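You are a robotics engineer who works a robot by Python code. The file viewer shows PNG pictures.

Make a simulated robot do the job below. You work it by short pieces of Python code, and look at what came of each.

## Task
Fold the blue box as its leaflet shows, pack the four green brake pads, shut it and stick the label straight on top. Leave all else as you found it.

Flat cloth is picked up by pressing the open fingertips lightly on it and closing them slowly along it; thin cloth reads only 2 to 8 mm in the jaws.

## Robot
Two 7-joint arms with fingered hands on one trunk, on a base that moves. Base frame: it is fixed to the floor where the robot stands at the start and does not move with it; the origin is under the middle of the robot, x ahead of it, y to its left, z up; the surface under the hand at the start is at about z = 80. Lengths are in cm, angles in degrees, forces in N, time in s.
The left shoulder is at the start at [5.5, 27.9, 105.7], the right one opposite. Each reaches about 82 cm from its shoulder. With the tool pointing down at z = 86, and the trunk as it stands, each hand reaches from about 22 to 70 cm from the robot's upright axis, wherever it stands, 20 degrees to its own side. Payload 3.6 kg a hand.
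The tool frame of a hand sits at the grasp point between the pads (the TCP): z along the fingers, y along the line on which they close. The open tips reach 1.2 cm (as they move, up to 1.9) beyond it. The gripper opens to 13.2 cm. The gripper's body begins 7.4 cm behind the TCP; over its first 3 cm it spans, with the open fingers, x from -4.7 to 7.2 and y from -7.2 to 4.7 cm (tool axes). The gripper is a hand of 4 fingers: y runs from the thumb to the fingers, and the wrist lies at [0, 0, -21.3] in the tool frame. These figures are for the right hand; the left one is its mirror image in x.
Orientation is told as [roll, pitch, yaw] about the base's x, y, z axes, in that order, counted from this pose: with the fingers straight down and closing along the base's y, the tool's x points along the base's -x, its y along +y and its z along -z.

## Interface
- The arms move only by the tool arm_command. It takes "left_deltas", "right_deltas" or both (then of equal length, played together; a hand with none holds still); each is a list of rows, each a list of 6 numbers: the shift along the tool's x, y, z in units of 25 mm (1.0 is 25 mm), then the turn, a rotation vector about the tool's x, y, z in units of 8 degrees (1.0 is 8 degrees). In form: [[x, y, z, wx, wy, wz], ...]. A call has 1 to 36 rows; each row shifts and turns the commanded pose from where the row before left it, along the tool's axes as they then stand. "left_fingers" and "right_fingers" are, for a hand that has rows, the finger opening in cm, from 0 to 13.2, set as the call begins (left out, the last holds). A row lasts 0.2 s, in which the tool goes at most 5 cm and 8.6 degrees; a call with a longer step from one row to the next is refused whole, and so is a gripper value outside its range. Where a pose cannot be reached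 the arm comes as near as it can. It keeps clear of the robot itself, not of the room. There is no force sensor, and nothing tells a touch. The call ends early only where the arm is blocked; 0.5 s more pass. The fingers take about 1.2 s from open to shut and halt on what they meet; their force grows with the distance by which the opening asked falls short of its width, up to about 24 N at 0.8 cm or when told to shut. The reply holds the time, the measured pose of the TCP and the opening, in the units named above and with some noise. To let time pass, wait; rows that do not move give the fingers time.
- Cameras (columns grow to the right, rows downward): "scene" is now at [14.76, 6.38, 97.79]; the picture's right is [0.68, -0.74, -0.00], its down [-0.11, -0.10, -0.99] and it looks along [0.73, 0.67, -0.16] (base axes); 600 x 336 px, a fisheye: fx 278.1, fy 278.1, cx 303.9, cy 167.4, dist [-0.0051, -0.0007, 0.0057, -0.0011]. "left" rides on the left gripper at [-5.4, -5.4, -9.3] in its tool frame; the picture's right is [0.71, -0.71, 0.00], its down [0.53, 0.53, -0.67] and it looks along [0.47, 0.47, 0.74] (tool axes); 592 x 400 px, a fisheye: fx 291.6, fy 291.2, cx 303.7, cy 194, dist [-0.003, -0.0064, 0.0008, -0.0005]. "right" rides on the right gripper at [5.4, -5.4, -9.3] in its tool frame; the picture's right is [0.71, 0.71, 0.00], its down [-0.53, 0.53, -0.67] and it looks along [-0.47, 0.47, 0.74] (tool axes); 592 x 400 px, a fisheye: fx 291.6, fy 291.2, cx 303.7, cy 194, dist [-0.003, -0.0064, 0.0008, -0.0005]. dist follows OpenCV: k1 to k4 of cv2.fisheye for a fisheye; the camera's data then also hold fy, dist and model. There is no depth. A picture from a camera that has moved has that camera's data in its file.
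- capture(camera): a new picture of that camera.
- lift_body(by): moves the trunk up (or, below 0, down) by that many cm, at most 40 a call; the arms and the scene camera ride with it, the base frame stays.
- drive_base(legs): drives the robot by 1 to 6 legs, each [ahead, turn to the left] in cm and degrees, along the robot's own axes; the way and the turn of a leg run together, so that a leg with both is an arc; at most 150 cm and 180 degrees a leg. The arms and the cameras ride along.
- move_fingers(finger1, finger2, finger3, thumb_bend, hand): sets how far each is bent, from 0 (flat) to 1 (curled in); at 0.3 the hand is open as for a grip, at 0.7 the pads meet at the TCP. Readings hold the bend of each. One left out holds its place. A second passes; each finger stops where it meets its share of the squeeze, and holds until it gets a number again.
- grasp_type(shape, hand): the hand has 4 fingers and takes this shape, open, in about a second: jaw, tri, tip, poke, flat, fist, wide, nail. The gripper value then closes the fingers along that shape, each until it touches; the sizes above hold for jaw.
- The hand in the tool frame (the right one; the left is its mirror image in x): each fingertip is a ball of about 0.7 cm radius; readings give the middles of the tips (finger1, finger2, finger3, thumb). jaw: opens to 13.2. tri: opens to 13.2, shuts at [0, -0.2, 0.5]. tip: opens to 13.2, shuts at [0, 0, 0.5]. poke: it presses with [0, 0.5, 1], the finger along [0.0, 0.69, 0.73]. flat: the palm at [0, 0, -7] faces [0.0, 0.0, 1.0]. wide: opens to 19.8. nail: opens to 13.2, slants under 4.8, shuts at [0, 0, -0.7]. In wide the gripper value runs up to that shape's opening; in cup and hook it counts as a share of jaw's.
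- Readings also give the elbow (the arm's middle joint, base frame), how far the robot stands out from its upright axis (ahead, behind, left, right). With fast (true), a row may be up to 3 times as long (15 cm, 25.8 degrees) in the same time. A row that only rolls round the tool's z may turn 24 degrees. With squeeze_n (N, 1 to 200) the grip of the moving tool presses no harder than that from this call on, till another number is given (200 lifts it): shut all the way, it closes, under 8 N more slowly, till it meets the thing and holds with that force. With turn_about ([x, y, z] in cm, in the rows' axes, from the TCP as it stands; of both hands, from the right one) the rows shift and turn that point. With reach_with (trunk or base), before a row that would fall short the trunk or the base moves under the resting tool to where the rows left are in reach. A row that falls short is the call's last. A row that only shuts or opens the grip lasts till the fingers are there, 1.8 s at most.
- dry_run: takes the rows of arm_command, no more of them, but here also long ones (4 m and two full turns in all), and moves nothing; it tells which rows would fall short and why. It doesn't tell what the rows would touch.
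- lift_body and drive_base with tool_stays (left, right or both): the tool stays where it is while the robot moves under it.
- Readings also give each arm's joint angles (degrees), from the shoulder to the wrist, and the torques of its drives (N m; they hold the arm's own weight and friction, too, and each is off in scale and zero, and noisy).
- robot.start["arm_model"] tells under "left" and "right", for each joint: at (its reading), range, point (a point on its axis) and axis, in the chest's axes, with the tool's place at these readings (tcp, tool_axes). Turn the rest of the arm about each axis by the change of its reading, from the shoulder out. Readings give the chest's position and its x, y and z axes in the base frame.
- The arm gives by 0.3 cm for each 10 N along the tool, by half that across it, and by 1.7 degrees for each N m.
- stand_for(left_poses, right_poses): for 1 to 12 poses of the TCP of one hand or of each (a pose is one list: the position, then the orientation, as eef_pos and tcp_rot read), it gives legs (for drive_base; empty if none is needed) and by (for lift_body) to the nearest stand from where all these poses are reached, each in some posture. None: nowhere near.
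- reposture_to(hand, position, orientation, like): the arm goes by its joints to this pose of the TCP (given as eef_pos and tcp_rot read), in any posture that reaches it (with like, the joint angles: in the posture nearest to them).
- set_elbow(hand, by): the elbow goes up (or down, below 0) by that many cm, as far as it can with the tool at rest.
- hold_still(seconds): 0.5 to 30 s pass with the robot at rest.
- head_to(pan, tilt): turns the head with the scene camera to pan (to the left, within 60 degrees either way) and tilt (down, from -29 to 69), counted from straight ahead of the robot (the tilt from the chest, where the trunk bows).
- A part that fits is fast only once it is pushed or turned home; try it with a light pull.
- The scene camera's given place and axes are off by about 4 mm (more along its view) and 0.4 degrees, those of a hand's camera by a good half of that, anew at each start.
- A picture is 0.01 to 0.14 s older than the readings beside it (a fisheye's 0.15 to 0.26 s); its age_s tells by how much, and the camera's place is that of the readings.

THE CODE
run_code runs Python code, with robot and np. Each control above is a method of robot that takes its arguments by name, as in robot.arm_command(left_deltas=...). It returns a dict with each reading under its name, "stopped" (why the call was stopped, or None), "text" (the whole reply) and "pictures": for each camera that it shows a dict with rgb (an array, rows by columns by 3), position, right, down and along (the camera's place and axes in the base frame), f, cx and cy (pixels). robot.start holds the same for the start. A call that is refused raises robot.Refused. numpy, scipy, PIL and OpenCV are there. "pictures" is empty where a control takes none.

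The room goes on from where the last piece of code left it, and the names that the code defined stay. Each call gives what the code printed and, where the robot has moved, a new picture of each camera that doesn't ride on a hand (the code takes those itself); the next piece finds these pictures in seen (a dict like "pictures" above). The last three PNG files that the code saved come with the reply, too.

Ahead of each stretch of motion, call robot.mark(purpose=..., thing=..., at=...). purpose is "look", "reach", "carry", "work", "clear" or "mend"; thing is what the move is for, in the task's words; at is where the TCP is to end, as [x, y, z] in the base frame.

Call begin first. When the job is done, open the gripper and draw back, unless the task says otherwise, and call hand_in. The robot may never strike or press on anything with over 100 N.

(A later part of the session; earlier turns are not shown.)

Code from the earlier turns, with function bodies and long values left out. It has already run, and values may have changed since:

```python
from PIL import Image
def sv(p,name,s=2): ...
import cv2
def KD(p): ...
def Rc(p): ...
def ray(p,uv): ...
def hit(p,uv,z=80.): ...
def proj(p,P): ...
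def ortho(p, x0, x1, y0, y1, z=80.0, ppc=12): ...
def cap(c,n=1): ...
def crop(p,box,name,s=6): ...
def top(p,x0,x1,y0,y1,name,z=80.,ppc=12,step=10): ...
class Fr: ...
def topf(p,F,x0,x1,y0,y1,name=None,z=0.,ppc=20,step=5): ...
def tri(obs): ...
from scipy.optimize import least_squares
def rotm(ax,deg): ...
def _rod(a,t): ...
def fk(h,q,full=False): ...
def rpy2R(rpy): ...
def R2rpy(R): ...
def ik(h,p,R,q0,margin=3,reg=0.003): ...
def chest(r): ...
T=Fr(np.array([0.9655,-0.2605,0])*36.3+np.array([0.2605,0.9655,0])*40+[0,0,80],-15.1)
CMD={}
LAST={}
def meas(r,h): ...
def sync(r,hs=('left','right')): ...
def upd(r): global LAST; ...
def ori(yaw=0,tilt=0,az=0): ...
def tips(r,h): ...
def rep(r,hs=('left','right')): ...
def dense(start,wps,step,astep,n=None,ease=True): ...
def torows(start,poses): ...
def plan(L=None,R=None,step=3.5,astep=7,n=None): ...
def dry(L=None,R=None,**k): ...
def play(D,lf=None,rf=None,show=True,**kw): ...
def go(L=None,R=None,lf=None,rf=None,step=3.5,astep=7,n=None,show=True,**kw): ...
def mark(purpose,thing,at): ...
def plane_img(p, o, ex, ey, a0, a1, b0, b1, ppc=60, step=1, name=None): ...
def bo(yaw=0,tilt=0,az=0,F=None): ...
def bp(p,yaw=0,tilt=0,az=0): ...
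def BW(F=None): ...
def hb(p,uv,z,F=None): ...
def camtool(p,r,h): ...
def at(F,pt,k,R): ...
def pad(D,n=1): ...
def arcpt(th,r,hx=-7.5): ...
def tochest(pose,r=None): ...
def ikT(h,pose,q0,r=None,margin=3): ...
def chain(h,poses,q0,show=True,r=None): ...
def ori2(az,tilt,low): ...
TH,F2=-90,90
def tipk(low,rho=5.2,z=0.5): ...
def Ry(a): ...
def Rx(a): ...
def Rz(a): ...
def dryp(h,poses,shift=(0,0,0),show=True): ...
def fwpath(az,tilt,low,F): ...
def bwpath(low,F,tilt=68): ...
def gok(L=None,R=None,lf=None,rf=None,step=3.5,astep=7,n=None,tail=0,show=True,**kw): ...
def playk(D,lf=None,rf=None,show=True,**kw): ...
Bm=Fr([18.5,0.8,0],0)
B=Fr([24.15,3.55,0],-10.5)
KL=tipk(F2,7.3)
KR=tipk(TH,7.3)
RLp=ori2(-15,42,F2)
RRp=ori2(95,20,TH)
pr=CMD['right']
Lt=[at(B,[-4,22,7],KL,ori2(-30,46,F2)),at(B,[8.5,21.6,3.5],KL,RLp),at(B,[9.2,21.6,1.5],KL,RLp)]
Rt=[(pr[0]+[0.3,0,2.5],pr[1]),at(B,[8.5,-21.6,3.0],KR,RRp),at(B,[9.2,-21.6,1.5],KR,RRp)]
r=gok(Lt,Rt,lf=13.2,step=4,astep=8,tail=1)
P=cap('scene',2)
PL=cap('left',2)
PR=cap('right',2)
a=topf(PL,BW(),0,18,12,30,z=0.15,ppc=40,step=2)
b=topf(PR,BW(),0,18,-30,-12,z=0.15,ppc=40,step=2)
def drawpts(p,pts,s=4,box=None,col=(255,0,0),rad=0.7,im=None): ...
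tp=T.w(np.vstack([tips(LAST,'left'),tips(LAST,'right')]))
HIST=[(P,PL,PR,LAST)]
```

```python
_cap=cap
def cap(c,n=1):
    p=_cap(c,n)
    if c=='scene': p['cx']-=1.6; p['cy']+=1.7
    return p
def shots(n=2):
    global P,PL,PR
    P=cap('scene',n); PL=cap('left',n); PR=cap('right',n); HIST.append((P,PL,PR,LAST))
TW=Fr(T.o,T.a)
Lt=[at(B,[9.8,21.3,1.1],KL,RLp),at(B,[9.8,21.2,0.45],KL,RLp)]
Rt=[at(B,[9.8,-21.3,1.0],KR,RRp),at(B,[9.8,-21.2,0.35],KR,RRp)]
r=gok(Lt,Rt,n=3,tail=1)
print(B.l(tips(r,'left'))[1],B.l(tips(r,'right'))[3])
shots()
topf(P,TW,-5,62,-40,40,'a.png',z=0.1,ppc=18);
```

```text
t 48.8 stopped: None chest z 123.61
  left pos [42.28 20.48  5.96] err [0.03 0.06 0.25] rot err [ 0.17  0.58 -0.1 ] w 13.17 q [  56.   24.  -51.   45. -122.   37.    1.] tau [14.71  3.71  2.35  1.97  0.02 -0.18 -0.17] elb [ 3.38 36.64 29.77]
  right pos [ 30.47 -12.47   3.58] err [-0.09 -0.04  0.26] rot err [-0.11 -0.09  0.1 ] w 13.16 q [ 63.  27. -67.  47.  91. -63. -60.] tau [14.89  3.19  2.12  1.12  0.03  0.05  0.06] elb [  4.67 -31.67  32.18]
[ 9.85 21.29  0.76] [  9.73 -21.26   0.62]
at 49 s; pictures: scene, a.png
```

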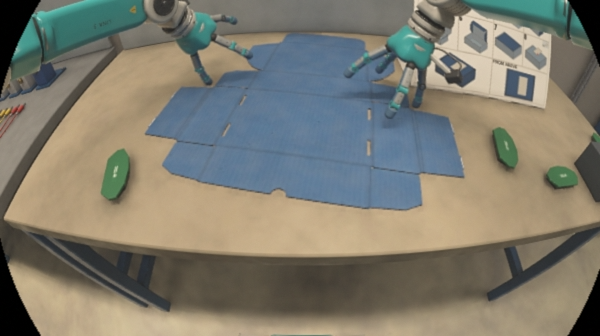

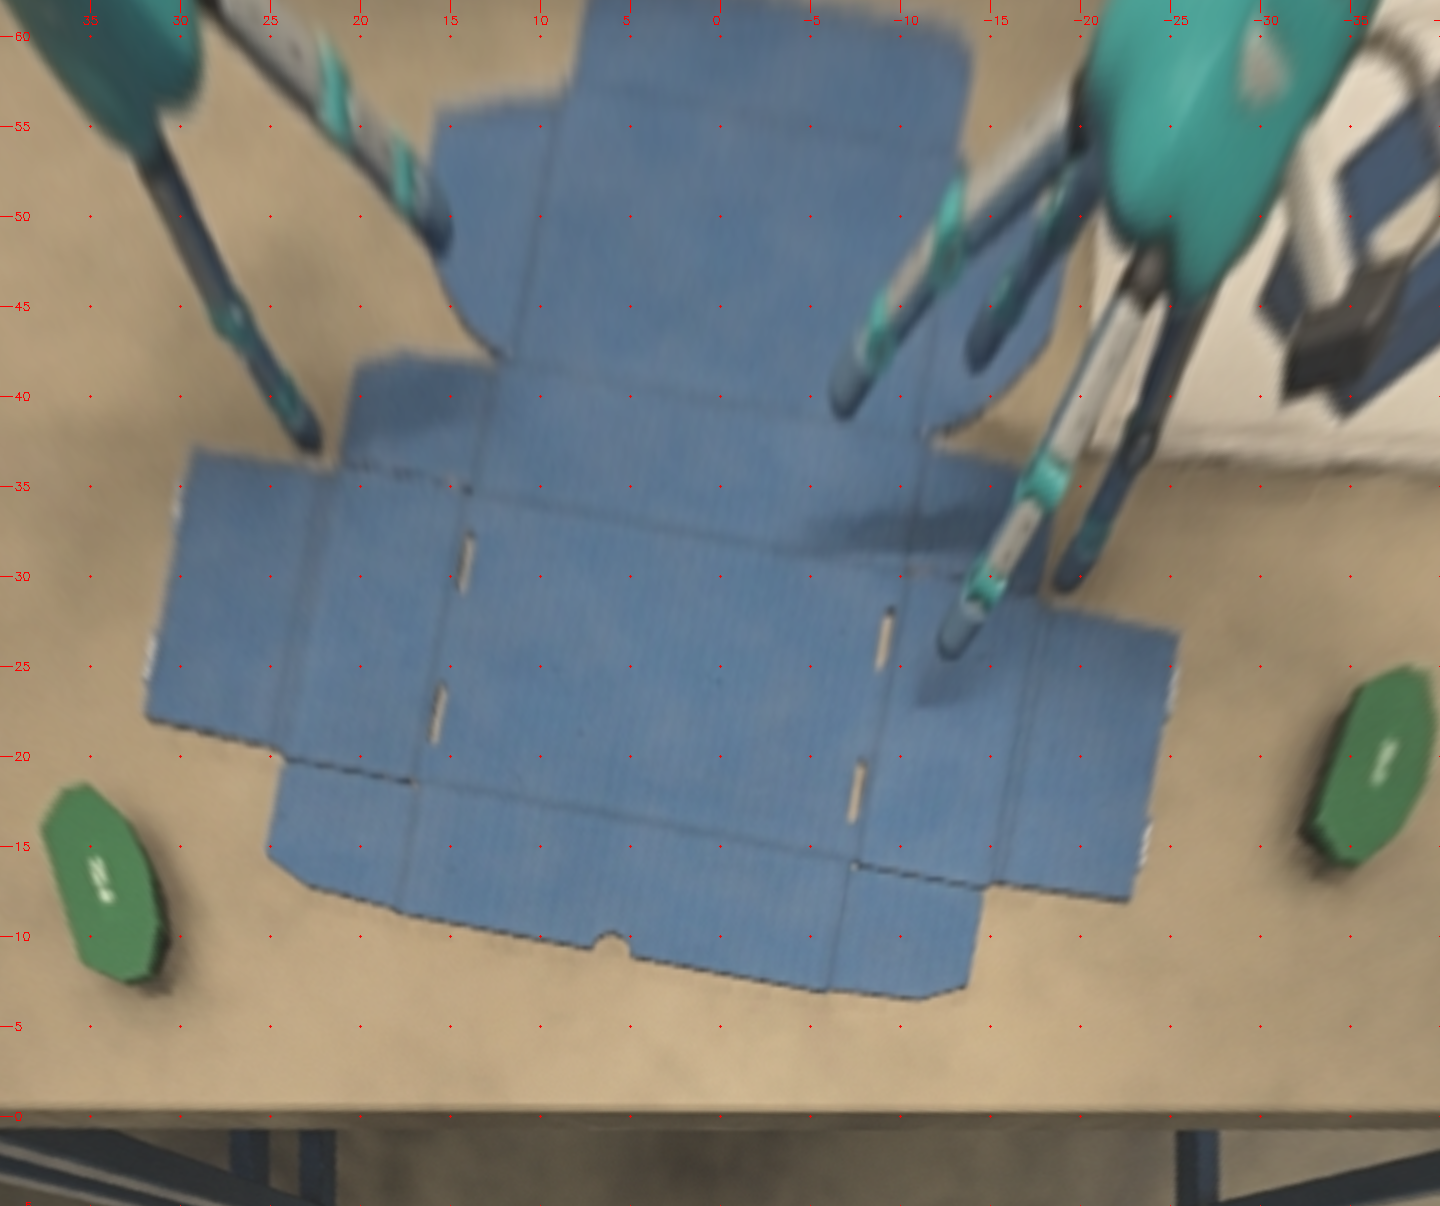

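```python
def pull(F,x=8.25): return at(F,[x,20.5,0.45],KL,RLp),at(F,[x,-20.8,0.22],KR,RRp)
Fs=[Fr([24.4,3.2,0],-10.5),Fr([20.5,1.1,0],-6),Fr([13.3,0,0],0)]
Lt=[pull(F)[0] for F in Fs]; Rt=[pull(F)[1] for F in Fs]
mark('work','blue box',Rt[-1][0])
D1=plan(Lt[:1],Rt[:1],n=2); s0=dict(CMD)
D={'left':D1['left']+dense(Lt[0],Lt[1:2],1,1,4)+dense(Lt[1],Lt[2:],1,1,7),'right':D1['right']+dense(Rt[0],Rt[1:2],1,1,4)+dense(Rt[1],Rt[2:],1,1,7)}
r=playk(pad(D,1))
print(tips(r,'left')[1],tips(r,'right')[3])
shots()
topf(P,TW,-8,55,-40,40,'a.png',z=0.1,ppc=18);
```

```text
t 52.0 stopped: None chest z 123.41
  left pos [26.52 19.17  5.91] err [ 0.05 -0.02  0.2 ] rot err [-0.21  0.37 -0.3 ] w 13.16 q [  34.   35.  -50.   99. -161.   61.   47.] tau [ 9.07  4.05  2.09  2.88  0.43  0.19 -0.08] elb [-5.96 45.19 22.89]
  right pos [ 21.01 -14.1    3.61] err [0.04 0.04 0.42] rot err [-0.47 -0.34  0.1 ] w 13.16 q [ 56.  42. -71.  80.  86. -61. -52.] tau [10.56  3.4   2.65  0.76  0.52 -0.2   0.21] elb [  1.45 -40.21  32.69]
[21.54 20.49  0.65] [ 21.62 -20.78   0.69]
at 52 s; pictures: scene, a.png
```

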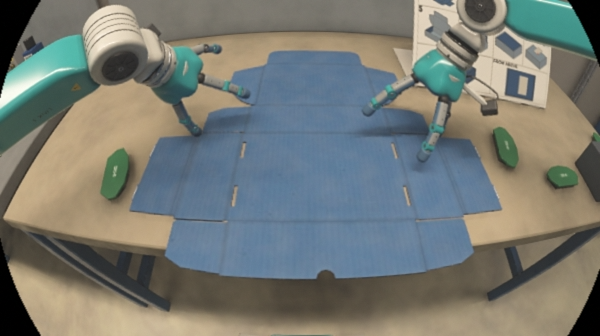

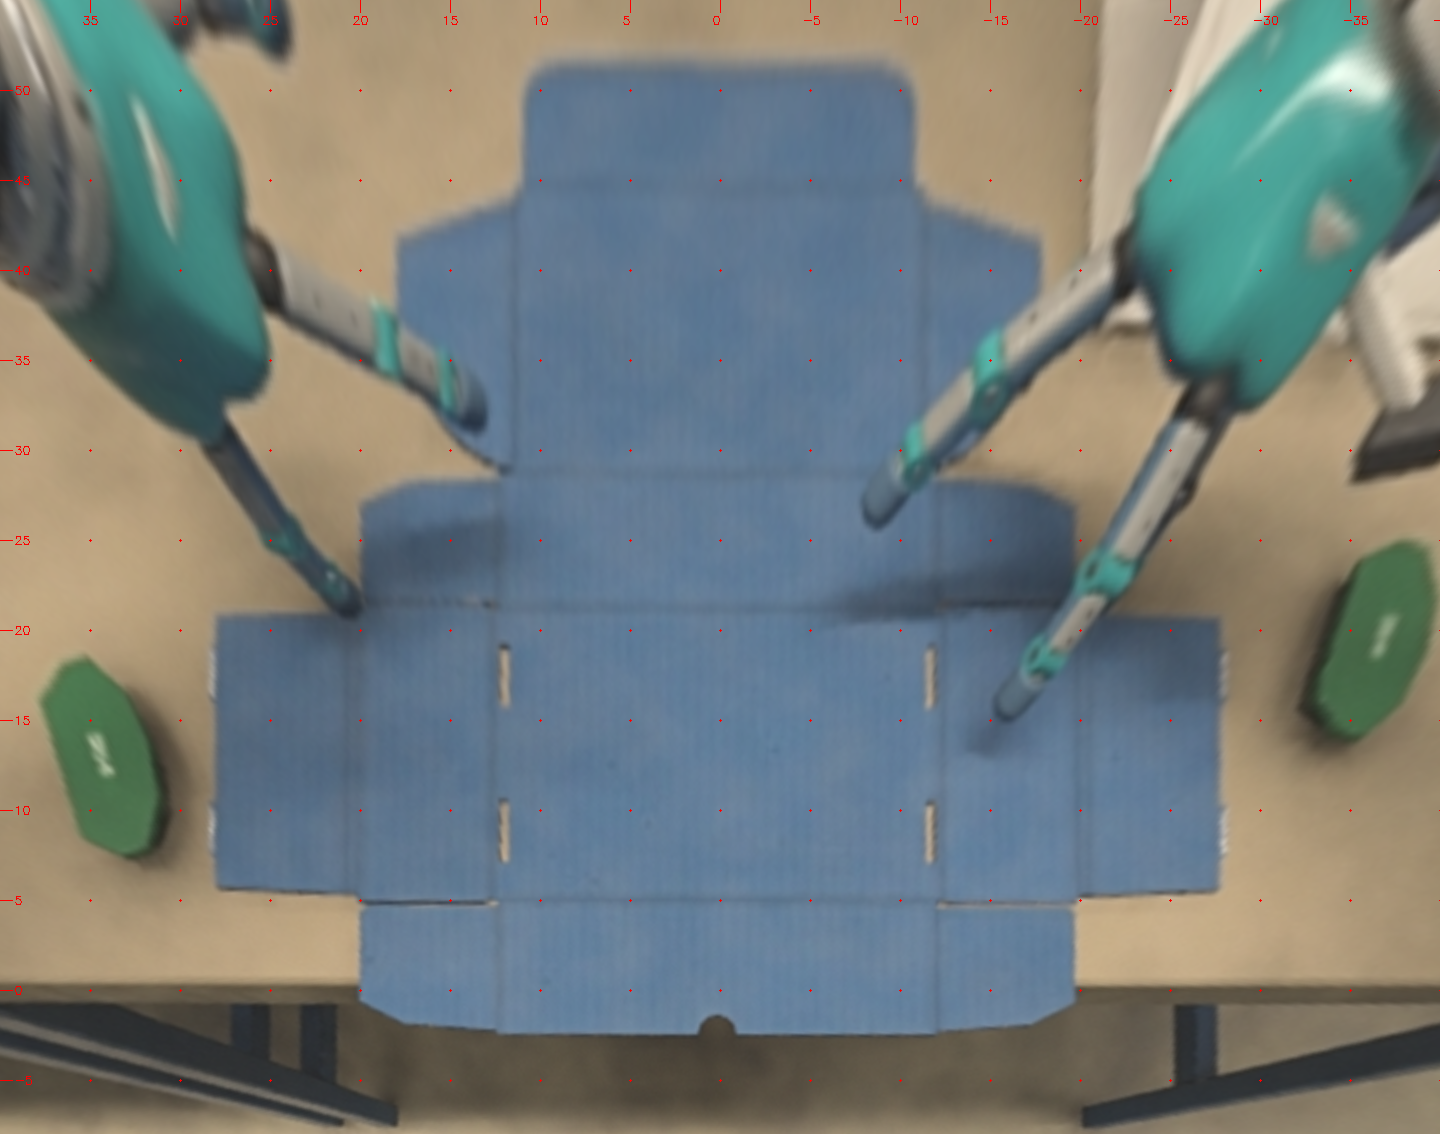

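```python
mark('work','blue box',CMD['right'][0]-[8.2,0,0])
old={h:meas(LAST,h) for h in CMD}
r=upd(robot.drive_base(legs=[[-8.2,0]])); print(r['stopped'],T.l(np.r_[r['robot x, y, heading'][:2],80]),r['robot x, y, heading'])
def ride(old,r):
    for h in CMD:
        p,R=meas(r,h); CMD[h]=(CMD[h][0]+(p-old[h][0])*[1,1,0],CMD[h][1])
ride(old,r); rep(r)
shots()
topf(P,TW,-14,48,-40,40,'a.png',z=0.1,ppc=18);
```

```text
None [-35.54   2.96   0.  ] [11.93, 41.28, -14.9]
t 53.7 stopped: None chest z 123.4
  left pos [18.28 19.35  5.88] err [ 0.05 -0.02  0.17] rot err [ 0.01  0.41 -0.1 ] w 13.18 q [  34.   35.  -50.   99. -161.   61.   47.] tau [ 8.99  3.79  2.06  2.73  0.39  0.08 -0.06] elb [-13.63  45.14  22.92]
  right pos [ 12.88 -14.02   3.55] err [0.04 0.04 0.36] rot err [-0.28 -0.23 -0.  ] w 13.16 q [ 56.  42. -71.  80.  86. -61. -52.] tau [ 9.9   4.54  1.97  0.5  -0.19 -0.24  0.08] elb [ -7.02 -40.46  32.72]
at 54 s; pictures: scene, a.png
```

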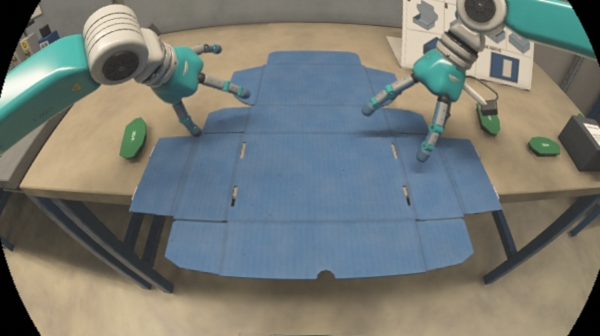

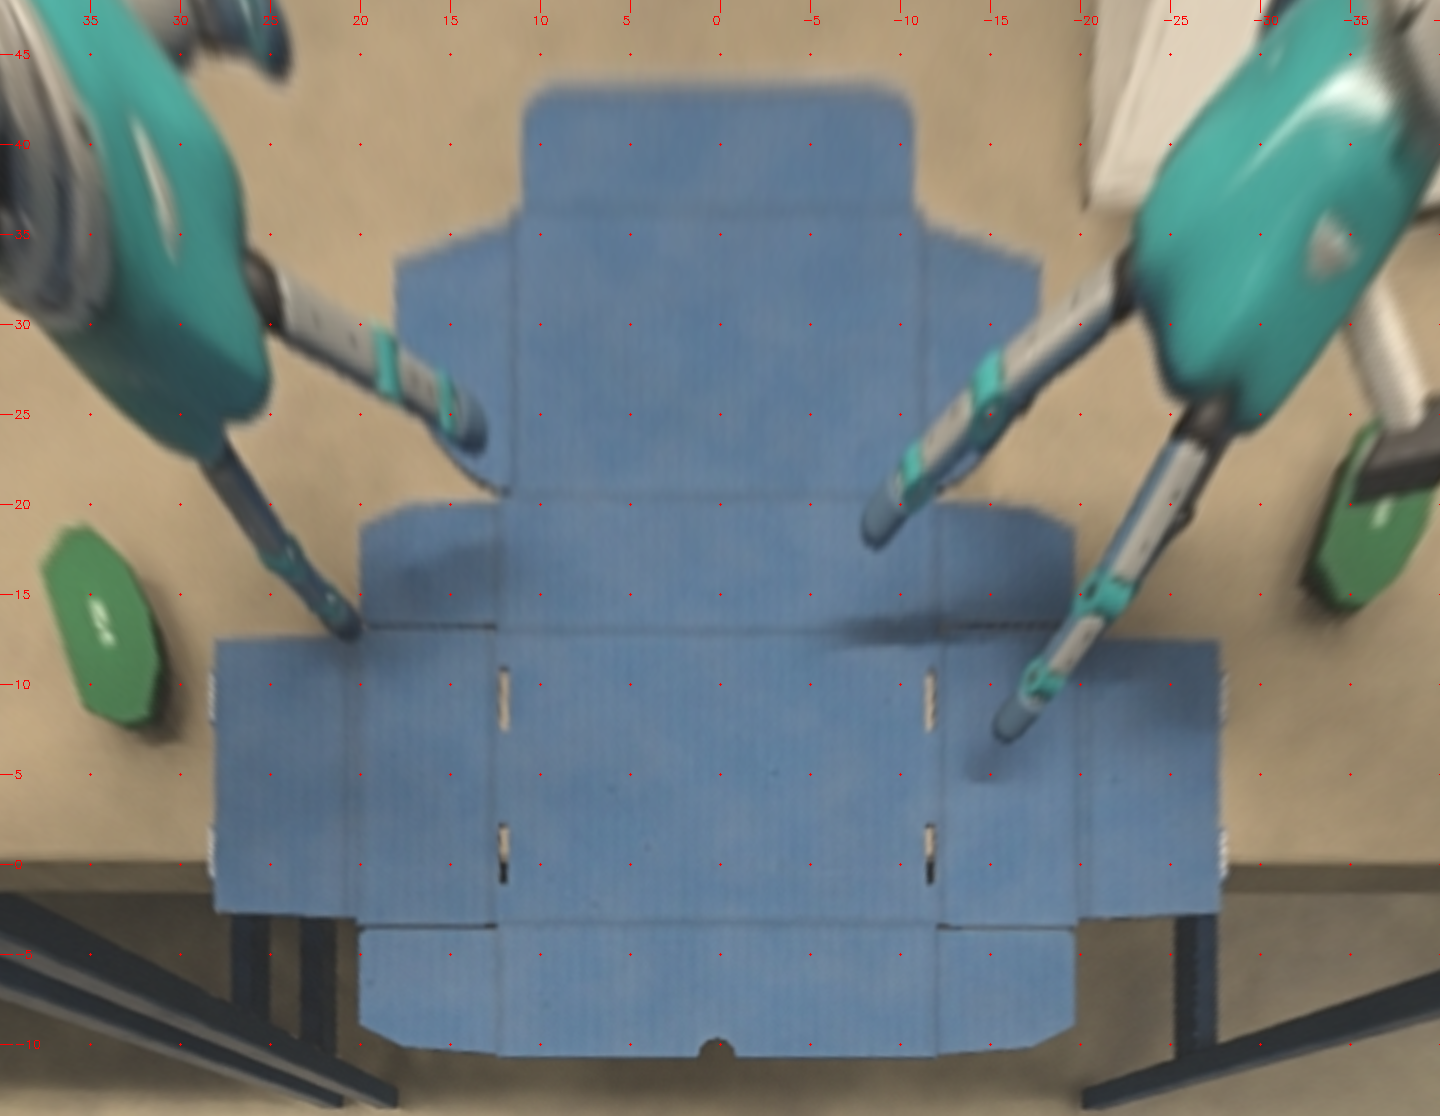

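```python
B=Fr([4.9,0.15,0],0)
def Hm(ax,deg,pt):
    R=rotm(ax,deg); M=np.eye(4); M[:3,:3]=R; M[:3,3]=np.array(pt,float)-R@np.array(pt,float); return M
def ap(M,P): P=np.array(P,float); return P@M[:3,:3].T+M[:3,3]
ZH=0.1
def rect(x0,x1,y0,y1): return [(x0,y0),(x1,y0),(x1,y1),(x0,y1)]
PAN={'base':(None,None,None,rect(-8.1,8.1,-12.4,12.4)),
 'front':('base',[0,1,0],[-8.1,0,ZH],rect(-15.6,-8.1,-12.1,12.1)),
 'back':('base',[0,-1,0],[8.1,0,ZH],rect(8.1,15.6,-12.1,12.1)),
 'lid':('back',[0,-1,0],[15.6,0,ZH],rect(15.6,31.3,-11.3,11.3)),
 'tuck':('lid',[0,-1,0],[31.3,0,ZH],[(31.3,-10.85),(36.8,-10.85),(38.1,-9.5),(38.1,9.5),(36.8,10.85),(31.3,10.85)])}
for s,n in ((1,'L'),(-1,'R')):
    for e,m in ((-1,'f'),(1,'b')):
        PAN[m+'e'+n]=('front' if e<0 else 'back',[s,0,0],[0,12.1*s,ZH],[(e*x,s*y) for x,y in [(8.4,12.1),(8.4,19.5),(8.8,19.85),(13.8,19.85),(15.0,17.5),(15.35,12.1)]])
    PAN['dust'+n]=('lid',[s,0,0],[0,11.3*s,ZH],[(x,s*y) for x,y in [(15.9,11.3),(16.3,12.6),(17.6,14.3),(19.8,16.1),(22.7,17.85),(28.6,17.85),(30.6,11.3)]])
    PAN['out'+n]=('base',[s,0,0],[0,12.4*s,ZH],rect(-8.05,8.05,12.4*s,19.85*s))
    PAN['top'+n]=('out'+n,[s,0,0],[0,19.85*s,ZH],rect(-7.75,7.75,19.85*s,20.65*s))
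    PAN['in'+n]=('top'+n,[s,0,0],[0,20.65*s,ZH],[(-7.75,20.65*s),(7.75,20.65*s),(7.55,27.8*s),(-7.55,27.8*s)])
def boxM(A,F=None):
    F=F or B; M0=np.eye(4); M0[:3,:3]=F.R; M0[:3,3]=F.o
    if A.get('pitch'): M0=M0@Hm([0,-1,0],A['pitch'],[A.get('px',-4.8),0,0])
    Ms={'base':M0}
    for k,(par,ax,pt,poly) in PAN.items():
        if par: Ms[k]=Ms[par]@Hm(ax,A.get(k,0),pt)
    return Ms
def boxpolys(A,F=None):
    Ms=boxM(A,F); return {k:ap(Ms[k],[(x,y,ZH) for x,y in PAN[k][3]]) for k in PAN}
def overlay(p,A,F=None,s=3,box=None,name=None,keys=None,col=(255,255,0)):
    if box is None: box=(0,0,p['rgb'].shape[1],p['rgb'].shape[0])
    im=np.array(Image.fromarray(p['rgb']).crop(box).resize(((box[2]-box[0])*s,(box[3]-box[1])*s),Image.BICUBIC))
    for k,V in boxpolys(A,F).items():
        if keys and k not in keys: continue
        for i in range(len(V)):
            pts=np.linspace(V[i],V[(i+1)%len(V)],12); uv=(proj(p,T.w(pts))-box[:2]+0.5)*s-0.5
            if np.abs(uv).max()<20000: cv2.polylines(im,[(uv*16).astype(np.int32)],False,col,1,cv2.LINE_AA,4)
    if name: Image.fromarray(im).save(name)
    return im
def finger2d(rho,z=0.5):
    pip=np.array([min(5.65,3.4+0.5*rho),0.]); pip[1]=-7.6+np.sqrt(4.9**2-(pip[0]-3.1)**2); tip=np.array([rho,z])
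    d=min(np.linalg.norm(tip-pip),4.44); u=(tip-pip)/np.linalg.norm(tip-pip); a=(2.85**2-1.6**2+d*d)/(2*d); hh=np.sqrt(max(2.85**2-a*a,0))
    return np.array([3.1,-7.6]),pip,pip+a*u+hh*np.array([u[1],-u[0]]),tip
def handsph(h,w=13.2):
    S=[];N=[]; sx=1 if h=='right' else -1
    ws=w if np.iterable(w) else [w]*4
    for nm,d,wi in zip(('f1','f2','f3','th'),([sx,0],[0,1],[-sx,0],[0,-1]),ws):
        J=finger2d(wi/2+0.7)
        for (a,b),n,rad,part in zip(zip(J[:-1],J[1:]),(6,4,3),(0.85,0.8,0.7),('prox','mid','dist')):
            for t in np.linspace(0,1,n):
                q=a+(b-a)*t; S.append([d[0]*q[0],d[1]*q[0],q[1],rad]); N.append(nm+part)
    for a in np.arange(0,360,30):
        c,s_=np.cos(np.radians(a)),np.sin(np.radians(a)); rr=3.3 if a%90==0 else 2.7
        S.append([rr*c,rr*s_,-8.7,1.4]); N.append('palm')
    for z,rad in ((-10.5,3.5),(-13,3.2),(-16,3.4),(-21.3,5.0)): S.append([0,0,z,rad]); N.append('wrist' if z<-12 else 'palm')
    S.append([6.1*sx,-6.1,-10.4,2.1]); N.append('cam'); S.append([4*sx,-4,-11.3,1.1]); N.append('cam')
    return np.array(S),np.array(N)
def polydist(Pts,V):
    n=np.cross(V[1]-V[0],V[2]-V[0]); n/=np.linalg.norm(n); dz=(Pts-V[0])@n; ins=np.ones(len(Pts),bool); de=np.full(len(Pts),1e9)
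    for i in range(len(V)):
        a,b=V[i],V[(i+1)%len(V)]; ins&=(np.cross(b-a,Pts-a)@n>=-1e-6)
        t=np.clip((Pts-a)@(b-a)/((b-a)@(b-a)),0,1); de=np.minimum(de,np.linalg.norm(Pts-a-t[:,None]*(b-a),axis=1))
    return np.where(ins,np.abs(dz),de)
def clear(h,pose,w,A,F=None,other=None,lim=0.8,pr=True):
    S,N=handsph(h,w); C=S[:,:3]@pose[1].T+pose[0]; out=[]
    for k,V in boxpolys(A,F).items():
        d=polydist(C,V)-S[:,3]-0.08
        for nm in sorted(set(N[d<lim])): out.append((round(d[N==nm].min(),1),k,nm))
    dt=np.hypot(np.maximum(0.1-C[:,0],0),np.maximum(C[:,2],0))-S[:,3]
    for nm in sorted(set(N[dt<lim])): out.append((round(dt[N==nm].min(),1),'TABLE',nm))
    if other:
        S2,N2=handsph(other[0],other[2]); C2=S2[:,:3]@other[1][1].T+other[1][0]
        d=np.linalg.norm(C[:,None]-C2[None],axis=2)-S[:,3][:,None]-S2[:,3][None]; i,j=np.unravel_index(d.argmin(),d.shape)
        if d.min()<2.5: out.append((round(d.min(),1),'OTHER '+N2[j],N[i]))
    out.sort()
    if pr: print('  ',' '.join('%s/%s:%.1f'%(b,c,a) for a,b,c in out[:9]))
    return out
def onpanel(A,key,pt,k,R,F=None):
    M=boxM(A,F)[key]; Rw=M[:3,:3]@R; return (ap(M,pt)-Rw@np.array(k,float),Rw)
def holdR(pitch=0,z=0.7): return onpanel({'pitch':pitch},'base',[-1.5,-3,z],[0,0,0],ori(45))
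KH=tipk(F2,5.15)
def hook(pitch,a,y=10.3,dz=-0.72,lag=0,tilt=78): return onpanel({'pitch':pitch,'back':a},'back',[16.2+(y-10.3)*0.09,y,dz],KH,Ry(lag)@ori2(-95,tilt,F2))
for g,a,lag in ((14,0,0),(7,20,0),(0,40,5),(0,65,10),(0,90,15),(0,110,20)):
    A={'pitch':g,'back':a}; print(g,a); clear('left',hook(g,a,lag=lag),9,A,other=('right',holdR(g),13.2)); clear('right',holdR(g,1.4),13.2,A,lim=-0.01)
dryp('left',[(CMD['left'][0]+[0,0,4],CMD['left'][1]),hook(14,0,y=21,dz=-0.5)]+[hook(g,a,lag=l) for g,a,l in ((14,0,0),(7,20,0),(0,40,5),(0,65,10),(0,90,15),(0,110,20))])
overlay(P,{},name='a.png');
```

```text
14 0
   dustL/f2prox:0.0 dustL/f2mid:0.1 lid/f2dist:0.1 back/f2dist:0.3 beL/f2mid:0.5 beL/f2prox:0.5 dustL/f2dist:0.5 back/f2mid:0.7
   
7 20
   dustL/f2prox:0.0 dustL/f2mid:0.1 lid/f2dist:0.1 back/f2dist:0.3 beL/f2mid:0.5 beL/f2prox:0.5 dustL/f2dist:0.5 back/f2mid:0.7
   
0 40
   dustL/f2prox:0.0 dustL/f2mid:0.1 lid/f2dist:0.1 back/f2dist:0.3 beL/f2prox:0.5 dustL/f2dist:0.5 beL/f2mid:0.6 back/f2mid:0.7
   
0 65
   dustL/f2prox:0.0 dustL/f2mid:0.1 lid/f2dist:0.1 back/f2dist:0.3 dustL/f2dist:0.5 beL/f2mid:0.6 beL/f2prox:0.6 back/f2mid:0.7
   
0 90
   dustL/f2prox:0.0 dustL/f2mid:0.1 lid/f2dist:0.1 back/f2dist:0.3 dustL/f2dist:0.5 beL/f2mid:0.6 beL/f2prox:0.6 back/f2mid:0.7
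   
0 110
   dustL/f2prox:-0.0 dustL/f2mid:0.1 lid/f2dist:0.1 back/f2dist:0.3 dustL/f2dist:0.5 beL/f2mid:0.6 beL/f2prox:0.6 back/f2mid:0.7 base/f3mid:0.7
   tuck/wrist:-3.8 lid/wrist:-3.2
every row is in reach
at 54 s; pictures: scene, a.png
```

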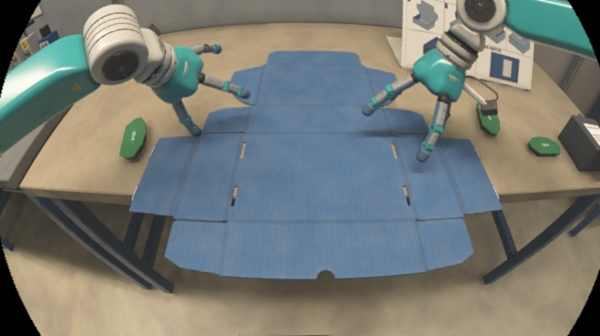

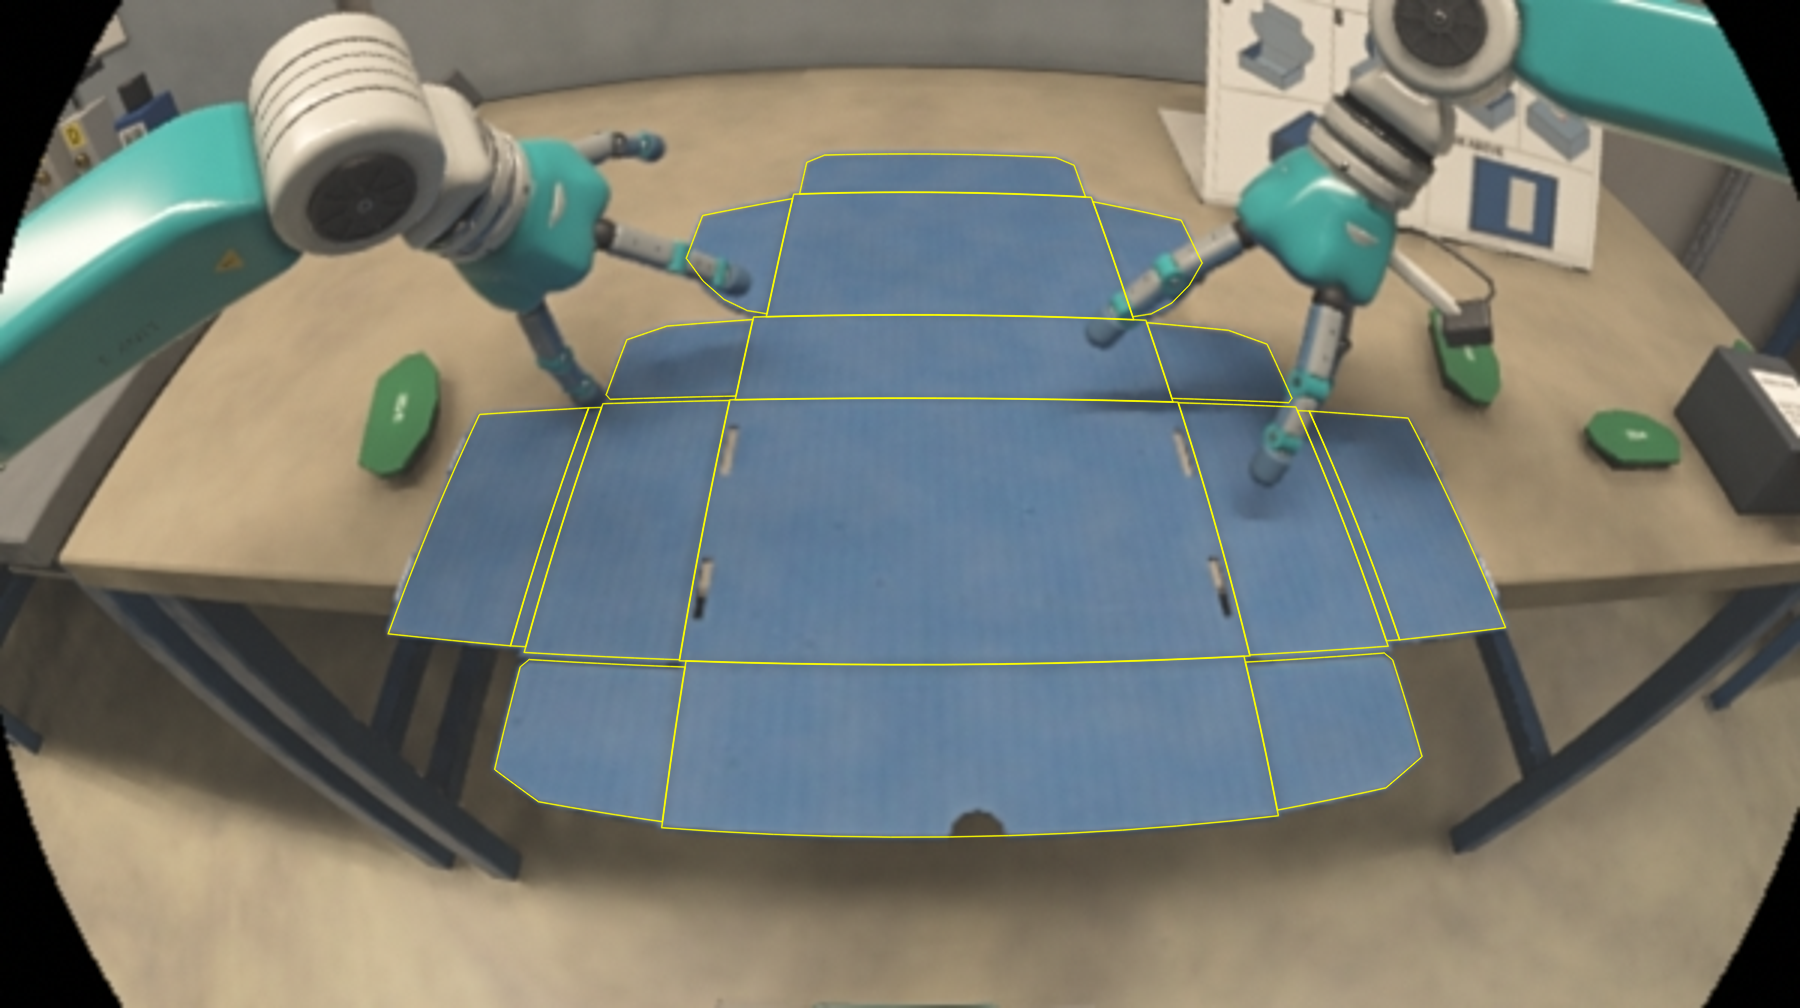

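```python
def hook(pitch,a,y=10.3,dz=-0.72,lag=0,tilt=78,x=16.25): return onpanel({'pitch':pitch,'back':a},'back',[x+(y-10.3)*0.035,y,dz],KH,Ry(lag)@ori2(-92,tilt,F2))
pl=CMD['left']; pr=CMD['right']
Lt=[(pl[0]+[1,0.6,3],pl[1]),hook(14,0,y=21.5,dz=-0.9)]
Rt=[(pr[0]+[0.5,0.5,2.5],pr[1]),holdR(0,3.5),holdR(0,0.75)]
mark('reach','back wall of the blue box',Lt[-1][0])
r=gok(Lt,Rt,lf=9,astep=7.5,step=3)
print(B.l(tips(r,'right')))
mark('work','back wall of the blue box',holdR(14)[0])
r=gok(R=[holdR(7,0.7),holdR(14,0.7)],n=5,tail=1)
print(B.l(tips(r,'right')))
shots()
overlay(P,{'pitch':14},name='a.png'); overlay(PL,{'pitch':14},s=2,name='b.png');
```

```text
t 57.4 stopped: None chest z 123.44
  left pos [19.84 20.86  9.73] err [-0.01 -0.21  0.43] rot err [ 0.02  0.39 -0.04] w 9.03 q [  62.   25. -124.   15. -141.  -87.   39.] tau [16.1   6.68  1.6  -2.06  0.51 -0.22 -0.16] elb [-4.89 37.45 29.65]
  right pos [ 3.41 -2.81  1.22] err [0.01 0.04 0.47] rot err [-0.07 -0.21 -0.2 ] w 13.21 q [ 66.  23. -87.  89.  67. -73. -52.] tau [ 9.96  2.17  1.98  0.96 -0.04 -0.12  0.07] elb [ -3.01 -29.12  32.47]
[[-6.57 -8.15  0.69]
 [-6.59  2.2   0.67]
 [ 3.69  2.24  0.72]
 [ 3.67 -8.18  0.69]]
t 59.1 stopped: None chest z 123.43
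  left pos [19.86 20.87  9.76] err [ 0.   -0.2   0.46] rot err [0.11 0.39 0.09] w 9.03 q [  62.   25. -124.   16. -141.  -87.   39.] tau [16.01  6.3   1.52 -2.3   0.45 -0.3  -0.14] elb [-4.68 37.15 29.7 ]
  right pos [ 2.93 -2.61  2.06] err [-0.2   0.24  0.58] rot err [-0.18  0.17  0.04] w 13.21 q [ 66.  24. -91. 100.  50. -74. -38.] tau [ 9.94  1.29  1.83  0.44 -0.24  0.    0.05] elb [ -3.17 -30.    32.43]
[[-6.76 -7.97  0.36]
 [-6.82  2.38  0.32]
 [ 3.16  2.47  2.78]
 [ 3.19 -7.95  2.77]]
at 59 s; pictures: scene, a.png, b.png
```

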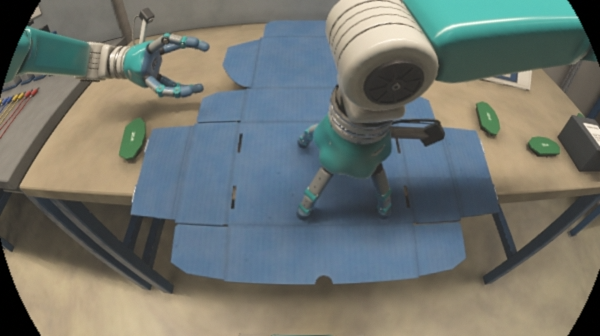

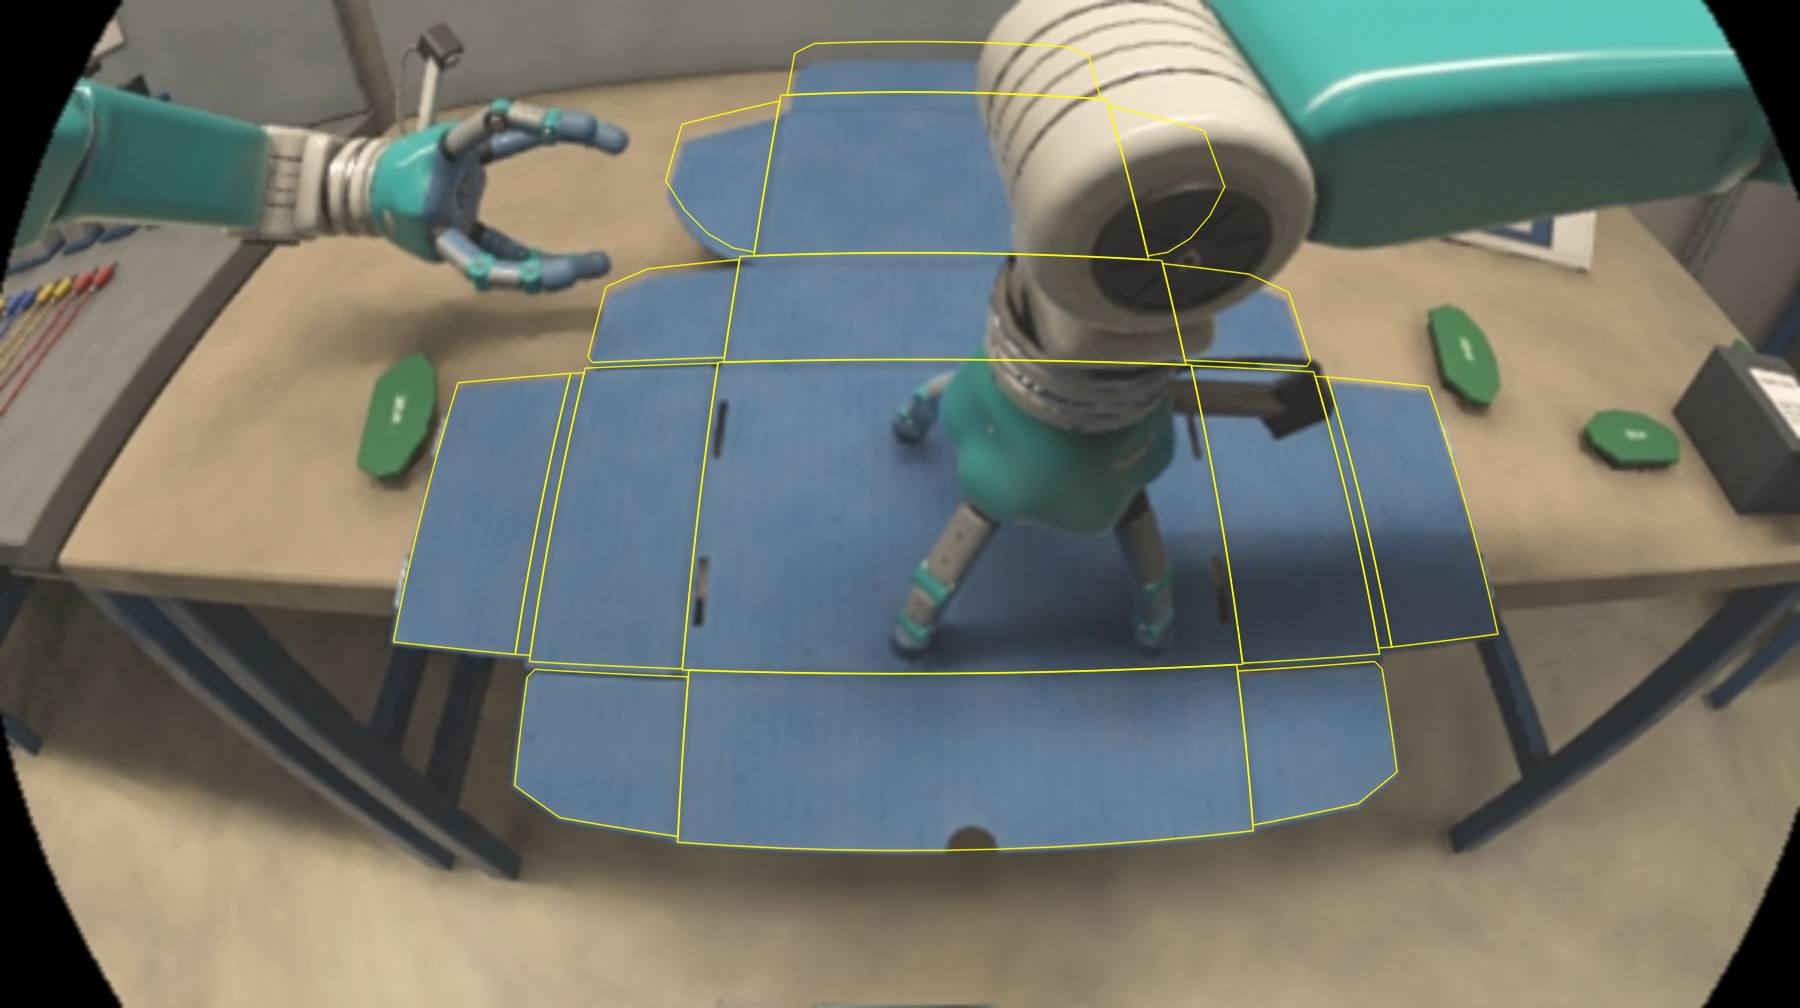

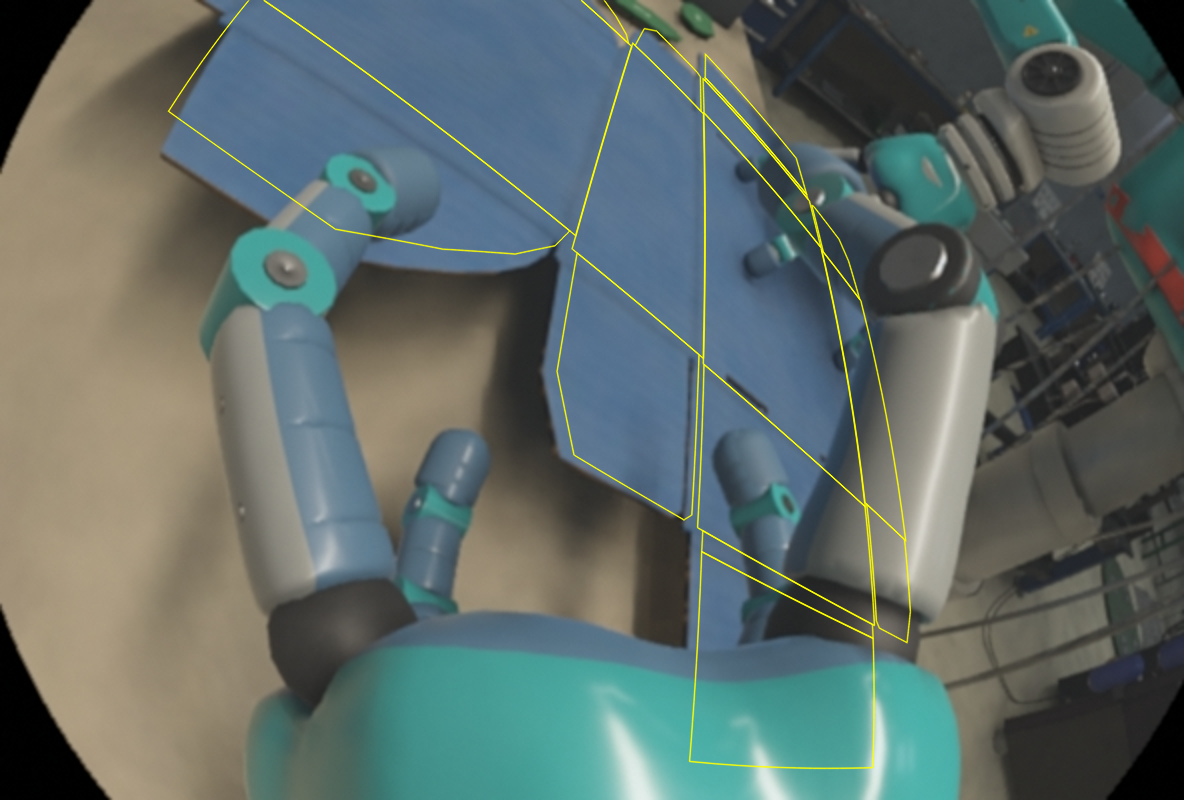

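```python
def fit(obs,free,A,F=None,pose=False,prior=0.0):
    """obs: (picture, uv at native px, panel, (x,y) flat)"""
    F=F or B; x0=[A.get(k,0) for k in free]+([F.o[0],F.o[1],F.a] if pose else [])
    def mk(x):
        A2=dict(A); A2.update(dict(zip(free,map(float,x[:len(free)])))); return A2,(Fr([x[-3],x[-2],0],x[-1]) if pose else F)
    def res(x):
        A2,F2_=mk(x); Ms=boxM(A2,F2_)
        return np.concatenate([proj(p,T.w(ap(Ms[k],[xy[0],xy[1],ZH])))[0]-(np.array(uv)-0.5) for p,uv,k,xy in obs]+[prior*(x-np.array(x0))])
    s=least_squares(res,x0,loss='soft_l1',f_scale=2); A2,F2_=mk(s.x)
    print({k:round(A2[k],1) for k in free},F2_.o[:2],round(F2_.a,1),'res',np.linalg.norm(s.fun[:2*len(obs)].reshape(-1,2),axis=1).round(1))
    return A2,F2_
def O(p,s,lst,off=(0,0)): return [(p,np.array(uv)/s+off,k,xy) for uv,k,xy in lst]
obs=O(PL,2,[((559,258),'back',(15.6,12.1)),((542,373),'beL',(15,17.5)),((558,456),'beL',(13.8,19.85)),((161,153),'dustL',(28.6,17.85)),((691,358),'base',(8.2,12.3))])+\
    O(P,3,[((680,143),'dustL',(28.6,17.85)),((394,644),'inL',(-7.55,27.8)),((1495,636),'inR',(-7.55,-27.8)),((455,383),'inL',(7.55,27.8)),((677,845),'front',(-15.6,12.1)),((1252,833),'front',(-15.6,-12.1)),((603,291),'beL',(13.8,19.85))])
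A,F=fit(obs,['pitch','back','lid'],{'pitch':14},pose=True)
print(ap(boxM(A,F)['lid'],[16.2,10.3,0]), tips(LAST,'left')[1])
print(ap(boxM({'pitch':14})['lid'],[16.2,10.3,0]))
```

```text
{'pitch': 13.1, 'back': -2.5, 'lid': -1.4} [4.92 0.13] -0.3 res [1.1 1.5 0.7 1.  3.1 3.  1.7 1.3 2.1 1.7 0.9 2.5]
[20.69 10.35  4.38] [21.06 21.47  4.8 ]
[20.48 10.45  5.08]
at 59 s; pictures: none, as the robot has not moved
```

```python
sync(LAST,['left'])
ins=[hook(13.1,-2.5,y=19,dz=-1.6),hook(13.1,-2.5,y=10.3,dz=-1.6)]
for ps in ins: clear('left',ps,9,A,F)
mark('reach','back wall of the blue box',ins[-1][0])
r=gok(ins,step=2.5,show=False)
seq=[(13,-1,0),(10,10,0),(7,20,0),(3.5,30,2),(0,40,5),(0,50,7)]
Lt=[hook(g,a,lag=l) for g,a,l in seq]; Rt=[holdR(g,0.65) for g,a,l in seq]
mark('work','back wall of the blue box',Lt[-1][0])
D={'left':[dense(CMD['left'],Lt[:1],1,1,2)[0]]+Lt,'right':[CMD['right']]+Rt}
r=playk(pad(D,1))
print(r['left_fingertips'])
shots()
A={'back':50}
overlay(P,A,name='a.png'); overlay(PL,A,s=2,name='b.png');
```

```text
beL/f2prox:0.3 dustL/f2prox:0.7 dustL/f2mid:0.8
Traceback (most recent call last):
  File "code34", line 6, in <module>
    r=gok(ins,step=2.5,show=False)
  File "code24", line 5, in gok
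    return playk(D,lf,rf,show,**kw)
  File "code24", line 9, in playk
    if not t.startswith('every row is in reach'): raise RuntimeError(t[:700])
                                                  ^^^^^^^^^^^^^^^^^^^^^^^^^^^
RuntimeError: left hand would fall short: row 1 (row 1: the arm is stretched; short by 2.4 cm and 2.0 degrees; the last pose is in reach with the trunk moved by -10.0 cm; with reach_with the robot looks for a place from which the rows are in reach)
left fingertips at the last pose, as now bent (base frame): [[72.1, 31.5, 88.5], [68.4, 33.8, 82.6], [62.3, 34.5, 86.6], [66.0, 32.2, 92.5]]
at 59 s; pictures: scene
```

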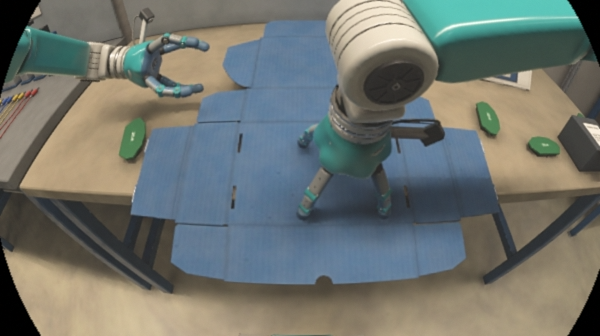

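```python
def hook(pitch,a,y=10.3,dz=-0.72,lag=0,tilt=78,x=16.25,az=-92): return onpanel({'pitch':pitch,'back':a},'back',[x-(y-10.3)*np.tan(np.radians(az+90)),y,dz],KH,Ry(lag)@ori2(az,tilt,F2))
seq=[(13,-1,-2),(10,10,0),(7,20,0),(3.5,30,2),(0,40,5),(0,50,7)]
for tilt,az in ((70,-90),(66,-88),(66,-85)):
    ins=[hook(13.1,-2.5,y=19.5,dz=-1.2,tilt=tilt,az=az,lag=-4,x=16.4),hook(13.1,-2.5,y=15,dz=-1.9,tilt=tilt,az=az,lag=-4,x=16.4),hook(13.1,-2.5,y=10.5,dz=-2.0,tilt=tilt,az=az,lag=-4,x=16.4)]
    Lt=[hook(g,a,lag=l,tilt=tilt+(78-tilt)*i/5,az=az+(-92-az)*i/5,x=16.4-0.03*i) for i,(g,a,l) in enumerate(seq)]
    print(tilt,az); dryp('left',dense(CMD['left'],ins,1,1,6)+Lt)
    for ps in ins: clear('left',ps,9,A,F)
```

```text
70 -90
every row is in reach
   
   
   beL/f2prox:0.1 beL/f2mid:0.7 dustL/f2prox:0.7 dustL/f2mid:0.8
66 -88
every row is in reach
   
   beL/f2prox:0.7 beL/f2mid:0.8
   beL/f2prox:-0.1 beL/f2mid:0.4 dustL/f2prox:0.6 dustL/f2mid:0.7
66 -85
every row is in reach
   
   beL/f2prox:0.3 beL/f2mid:0.5
   beL/f2prox:-0.3 beL/f2mid:0.3 dustL/f2prox:0.7 dustL/f2mid:0.8
at 59 s; pictures: scene
```

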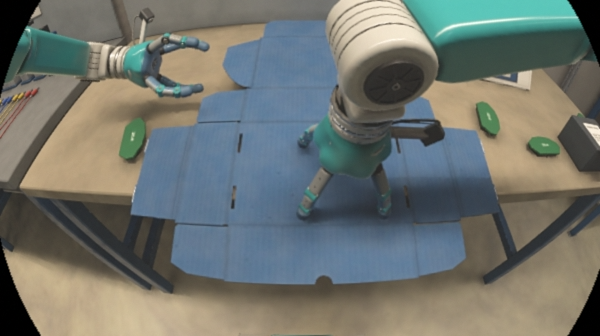

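```python
tilt,az=70,-90
ins=[hook(13.1,-2.5,y=19.5,dz=-1.2,tilt=tilt,az=az,lag=-4,x=16.5),hook(13.1,-2.5,y=15,dz=-1.9,tilt=tilt,az=az,lag=-4,x=16.55),hook(13.1,-2.5,y=10.5,dz=-2.0,tilt=tilt,az=az,lag=-4,x=16.55)]
Lt=[hook(g,a,lag=l,tilt=tilt+(78-tilt)*i/5,az=az+(-92-az)*i/5,x=16.45-0.04*i) for i,(g,a,l) in enumerate(seq)]
Rt=[holdR(g,0.65) for g,a,l in seq]
mark('reach','back wall of the blue box',ins[-1][0])
r=gok(ins,n=6)
mark('work','back wall of the blue box',Lt[-1][0])
D={'left':dense(CMD['left'],Lt[:1],1,1,1)+dense(Lt[0],Lt[1:],1.5,7,9),'right':[CMD['right']]+dense(Rt[0],Rt[1:5],1,1,7)+[Rt[-1]]*2}
r=playk(pad(D,1))
print(r['left_fingertips'])
shots()
A={'back':50}
overlay(P,A,name='a.png'); overlay(PL,A,s=2,name='b.png');
```

```text
t 60.6 stopped: None chest z 123.43
  left pos [20.22  9.3   7.15] err [ 0.15 -0.05 -0.21] rot err [-0.19  0.2  -0.25] w 9.03 q [  71.   23. -124.   40. -139.  -58.   32.] tau [16.57  4.9   2.54 -1.38  0.4  -0.27 -0.17] elb [-2.52 34.74 34.16]
  right pos [ 2.9  -2.61  2.08] err [-0.23  0.24  0.6 ] rot err [-0.04  0.31 -0.03] w 13.21 q [ 66.  24. -91. 100.  50. -74. -38.] tau [10.11  1.51  1.44 -0.16 -0.21 -0.2   0.09] elb [ -3.16 -29.97  32.5 ]
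t 63.3 stopped: None chest z 123.43
  left pos [15.53 10.02  9.35] err [ 0.18  0.15 -0.21] rot err [-0.13 -0.23  0.02] w 9.12 q [  67.   35. -112.   62. -139.  -52.   -9.] tau [16.35  4.13  3.72  1.71  0.11 -1.38 -0.11] elb [-3.79 41.25 34.5 ]
  right pos [ 3.32 -2.66  1.51] err [-0.08  0.19  0.86] rot err [-0.07 -0.78  0.3 ] w 13.06 q [ 66.  23. -87.  90.  67. -73. -52.] tau [ 8.97  3.21  0.93 -0.87 -0.24 -0.13  0.24] elb [ -3.14 -29.25  32.57]
[[-5.24, 0.01, 0.51], [0.01, 5.19, 0.48], [5.13, 0.05, 0.57], [0.03, -5.22, 0.61]]
at 64 s; pictures: scene, a.png, b.png
```

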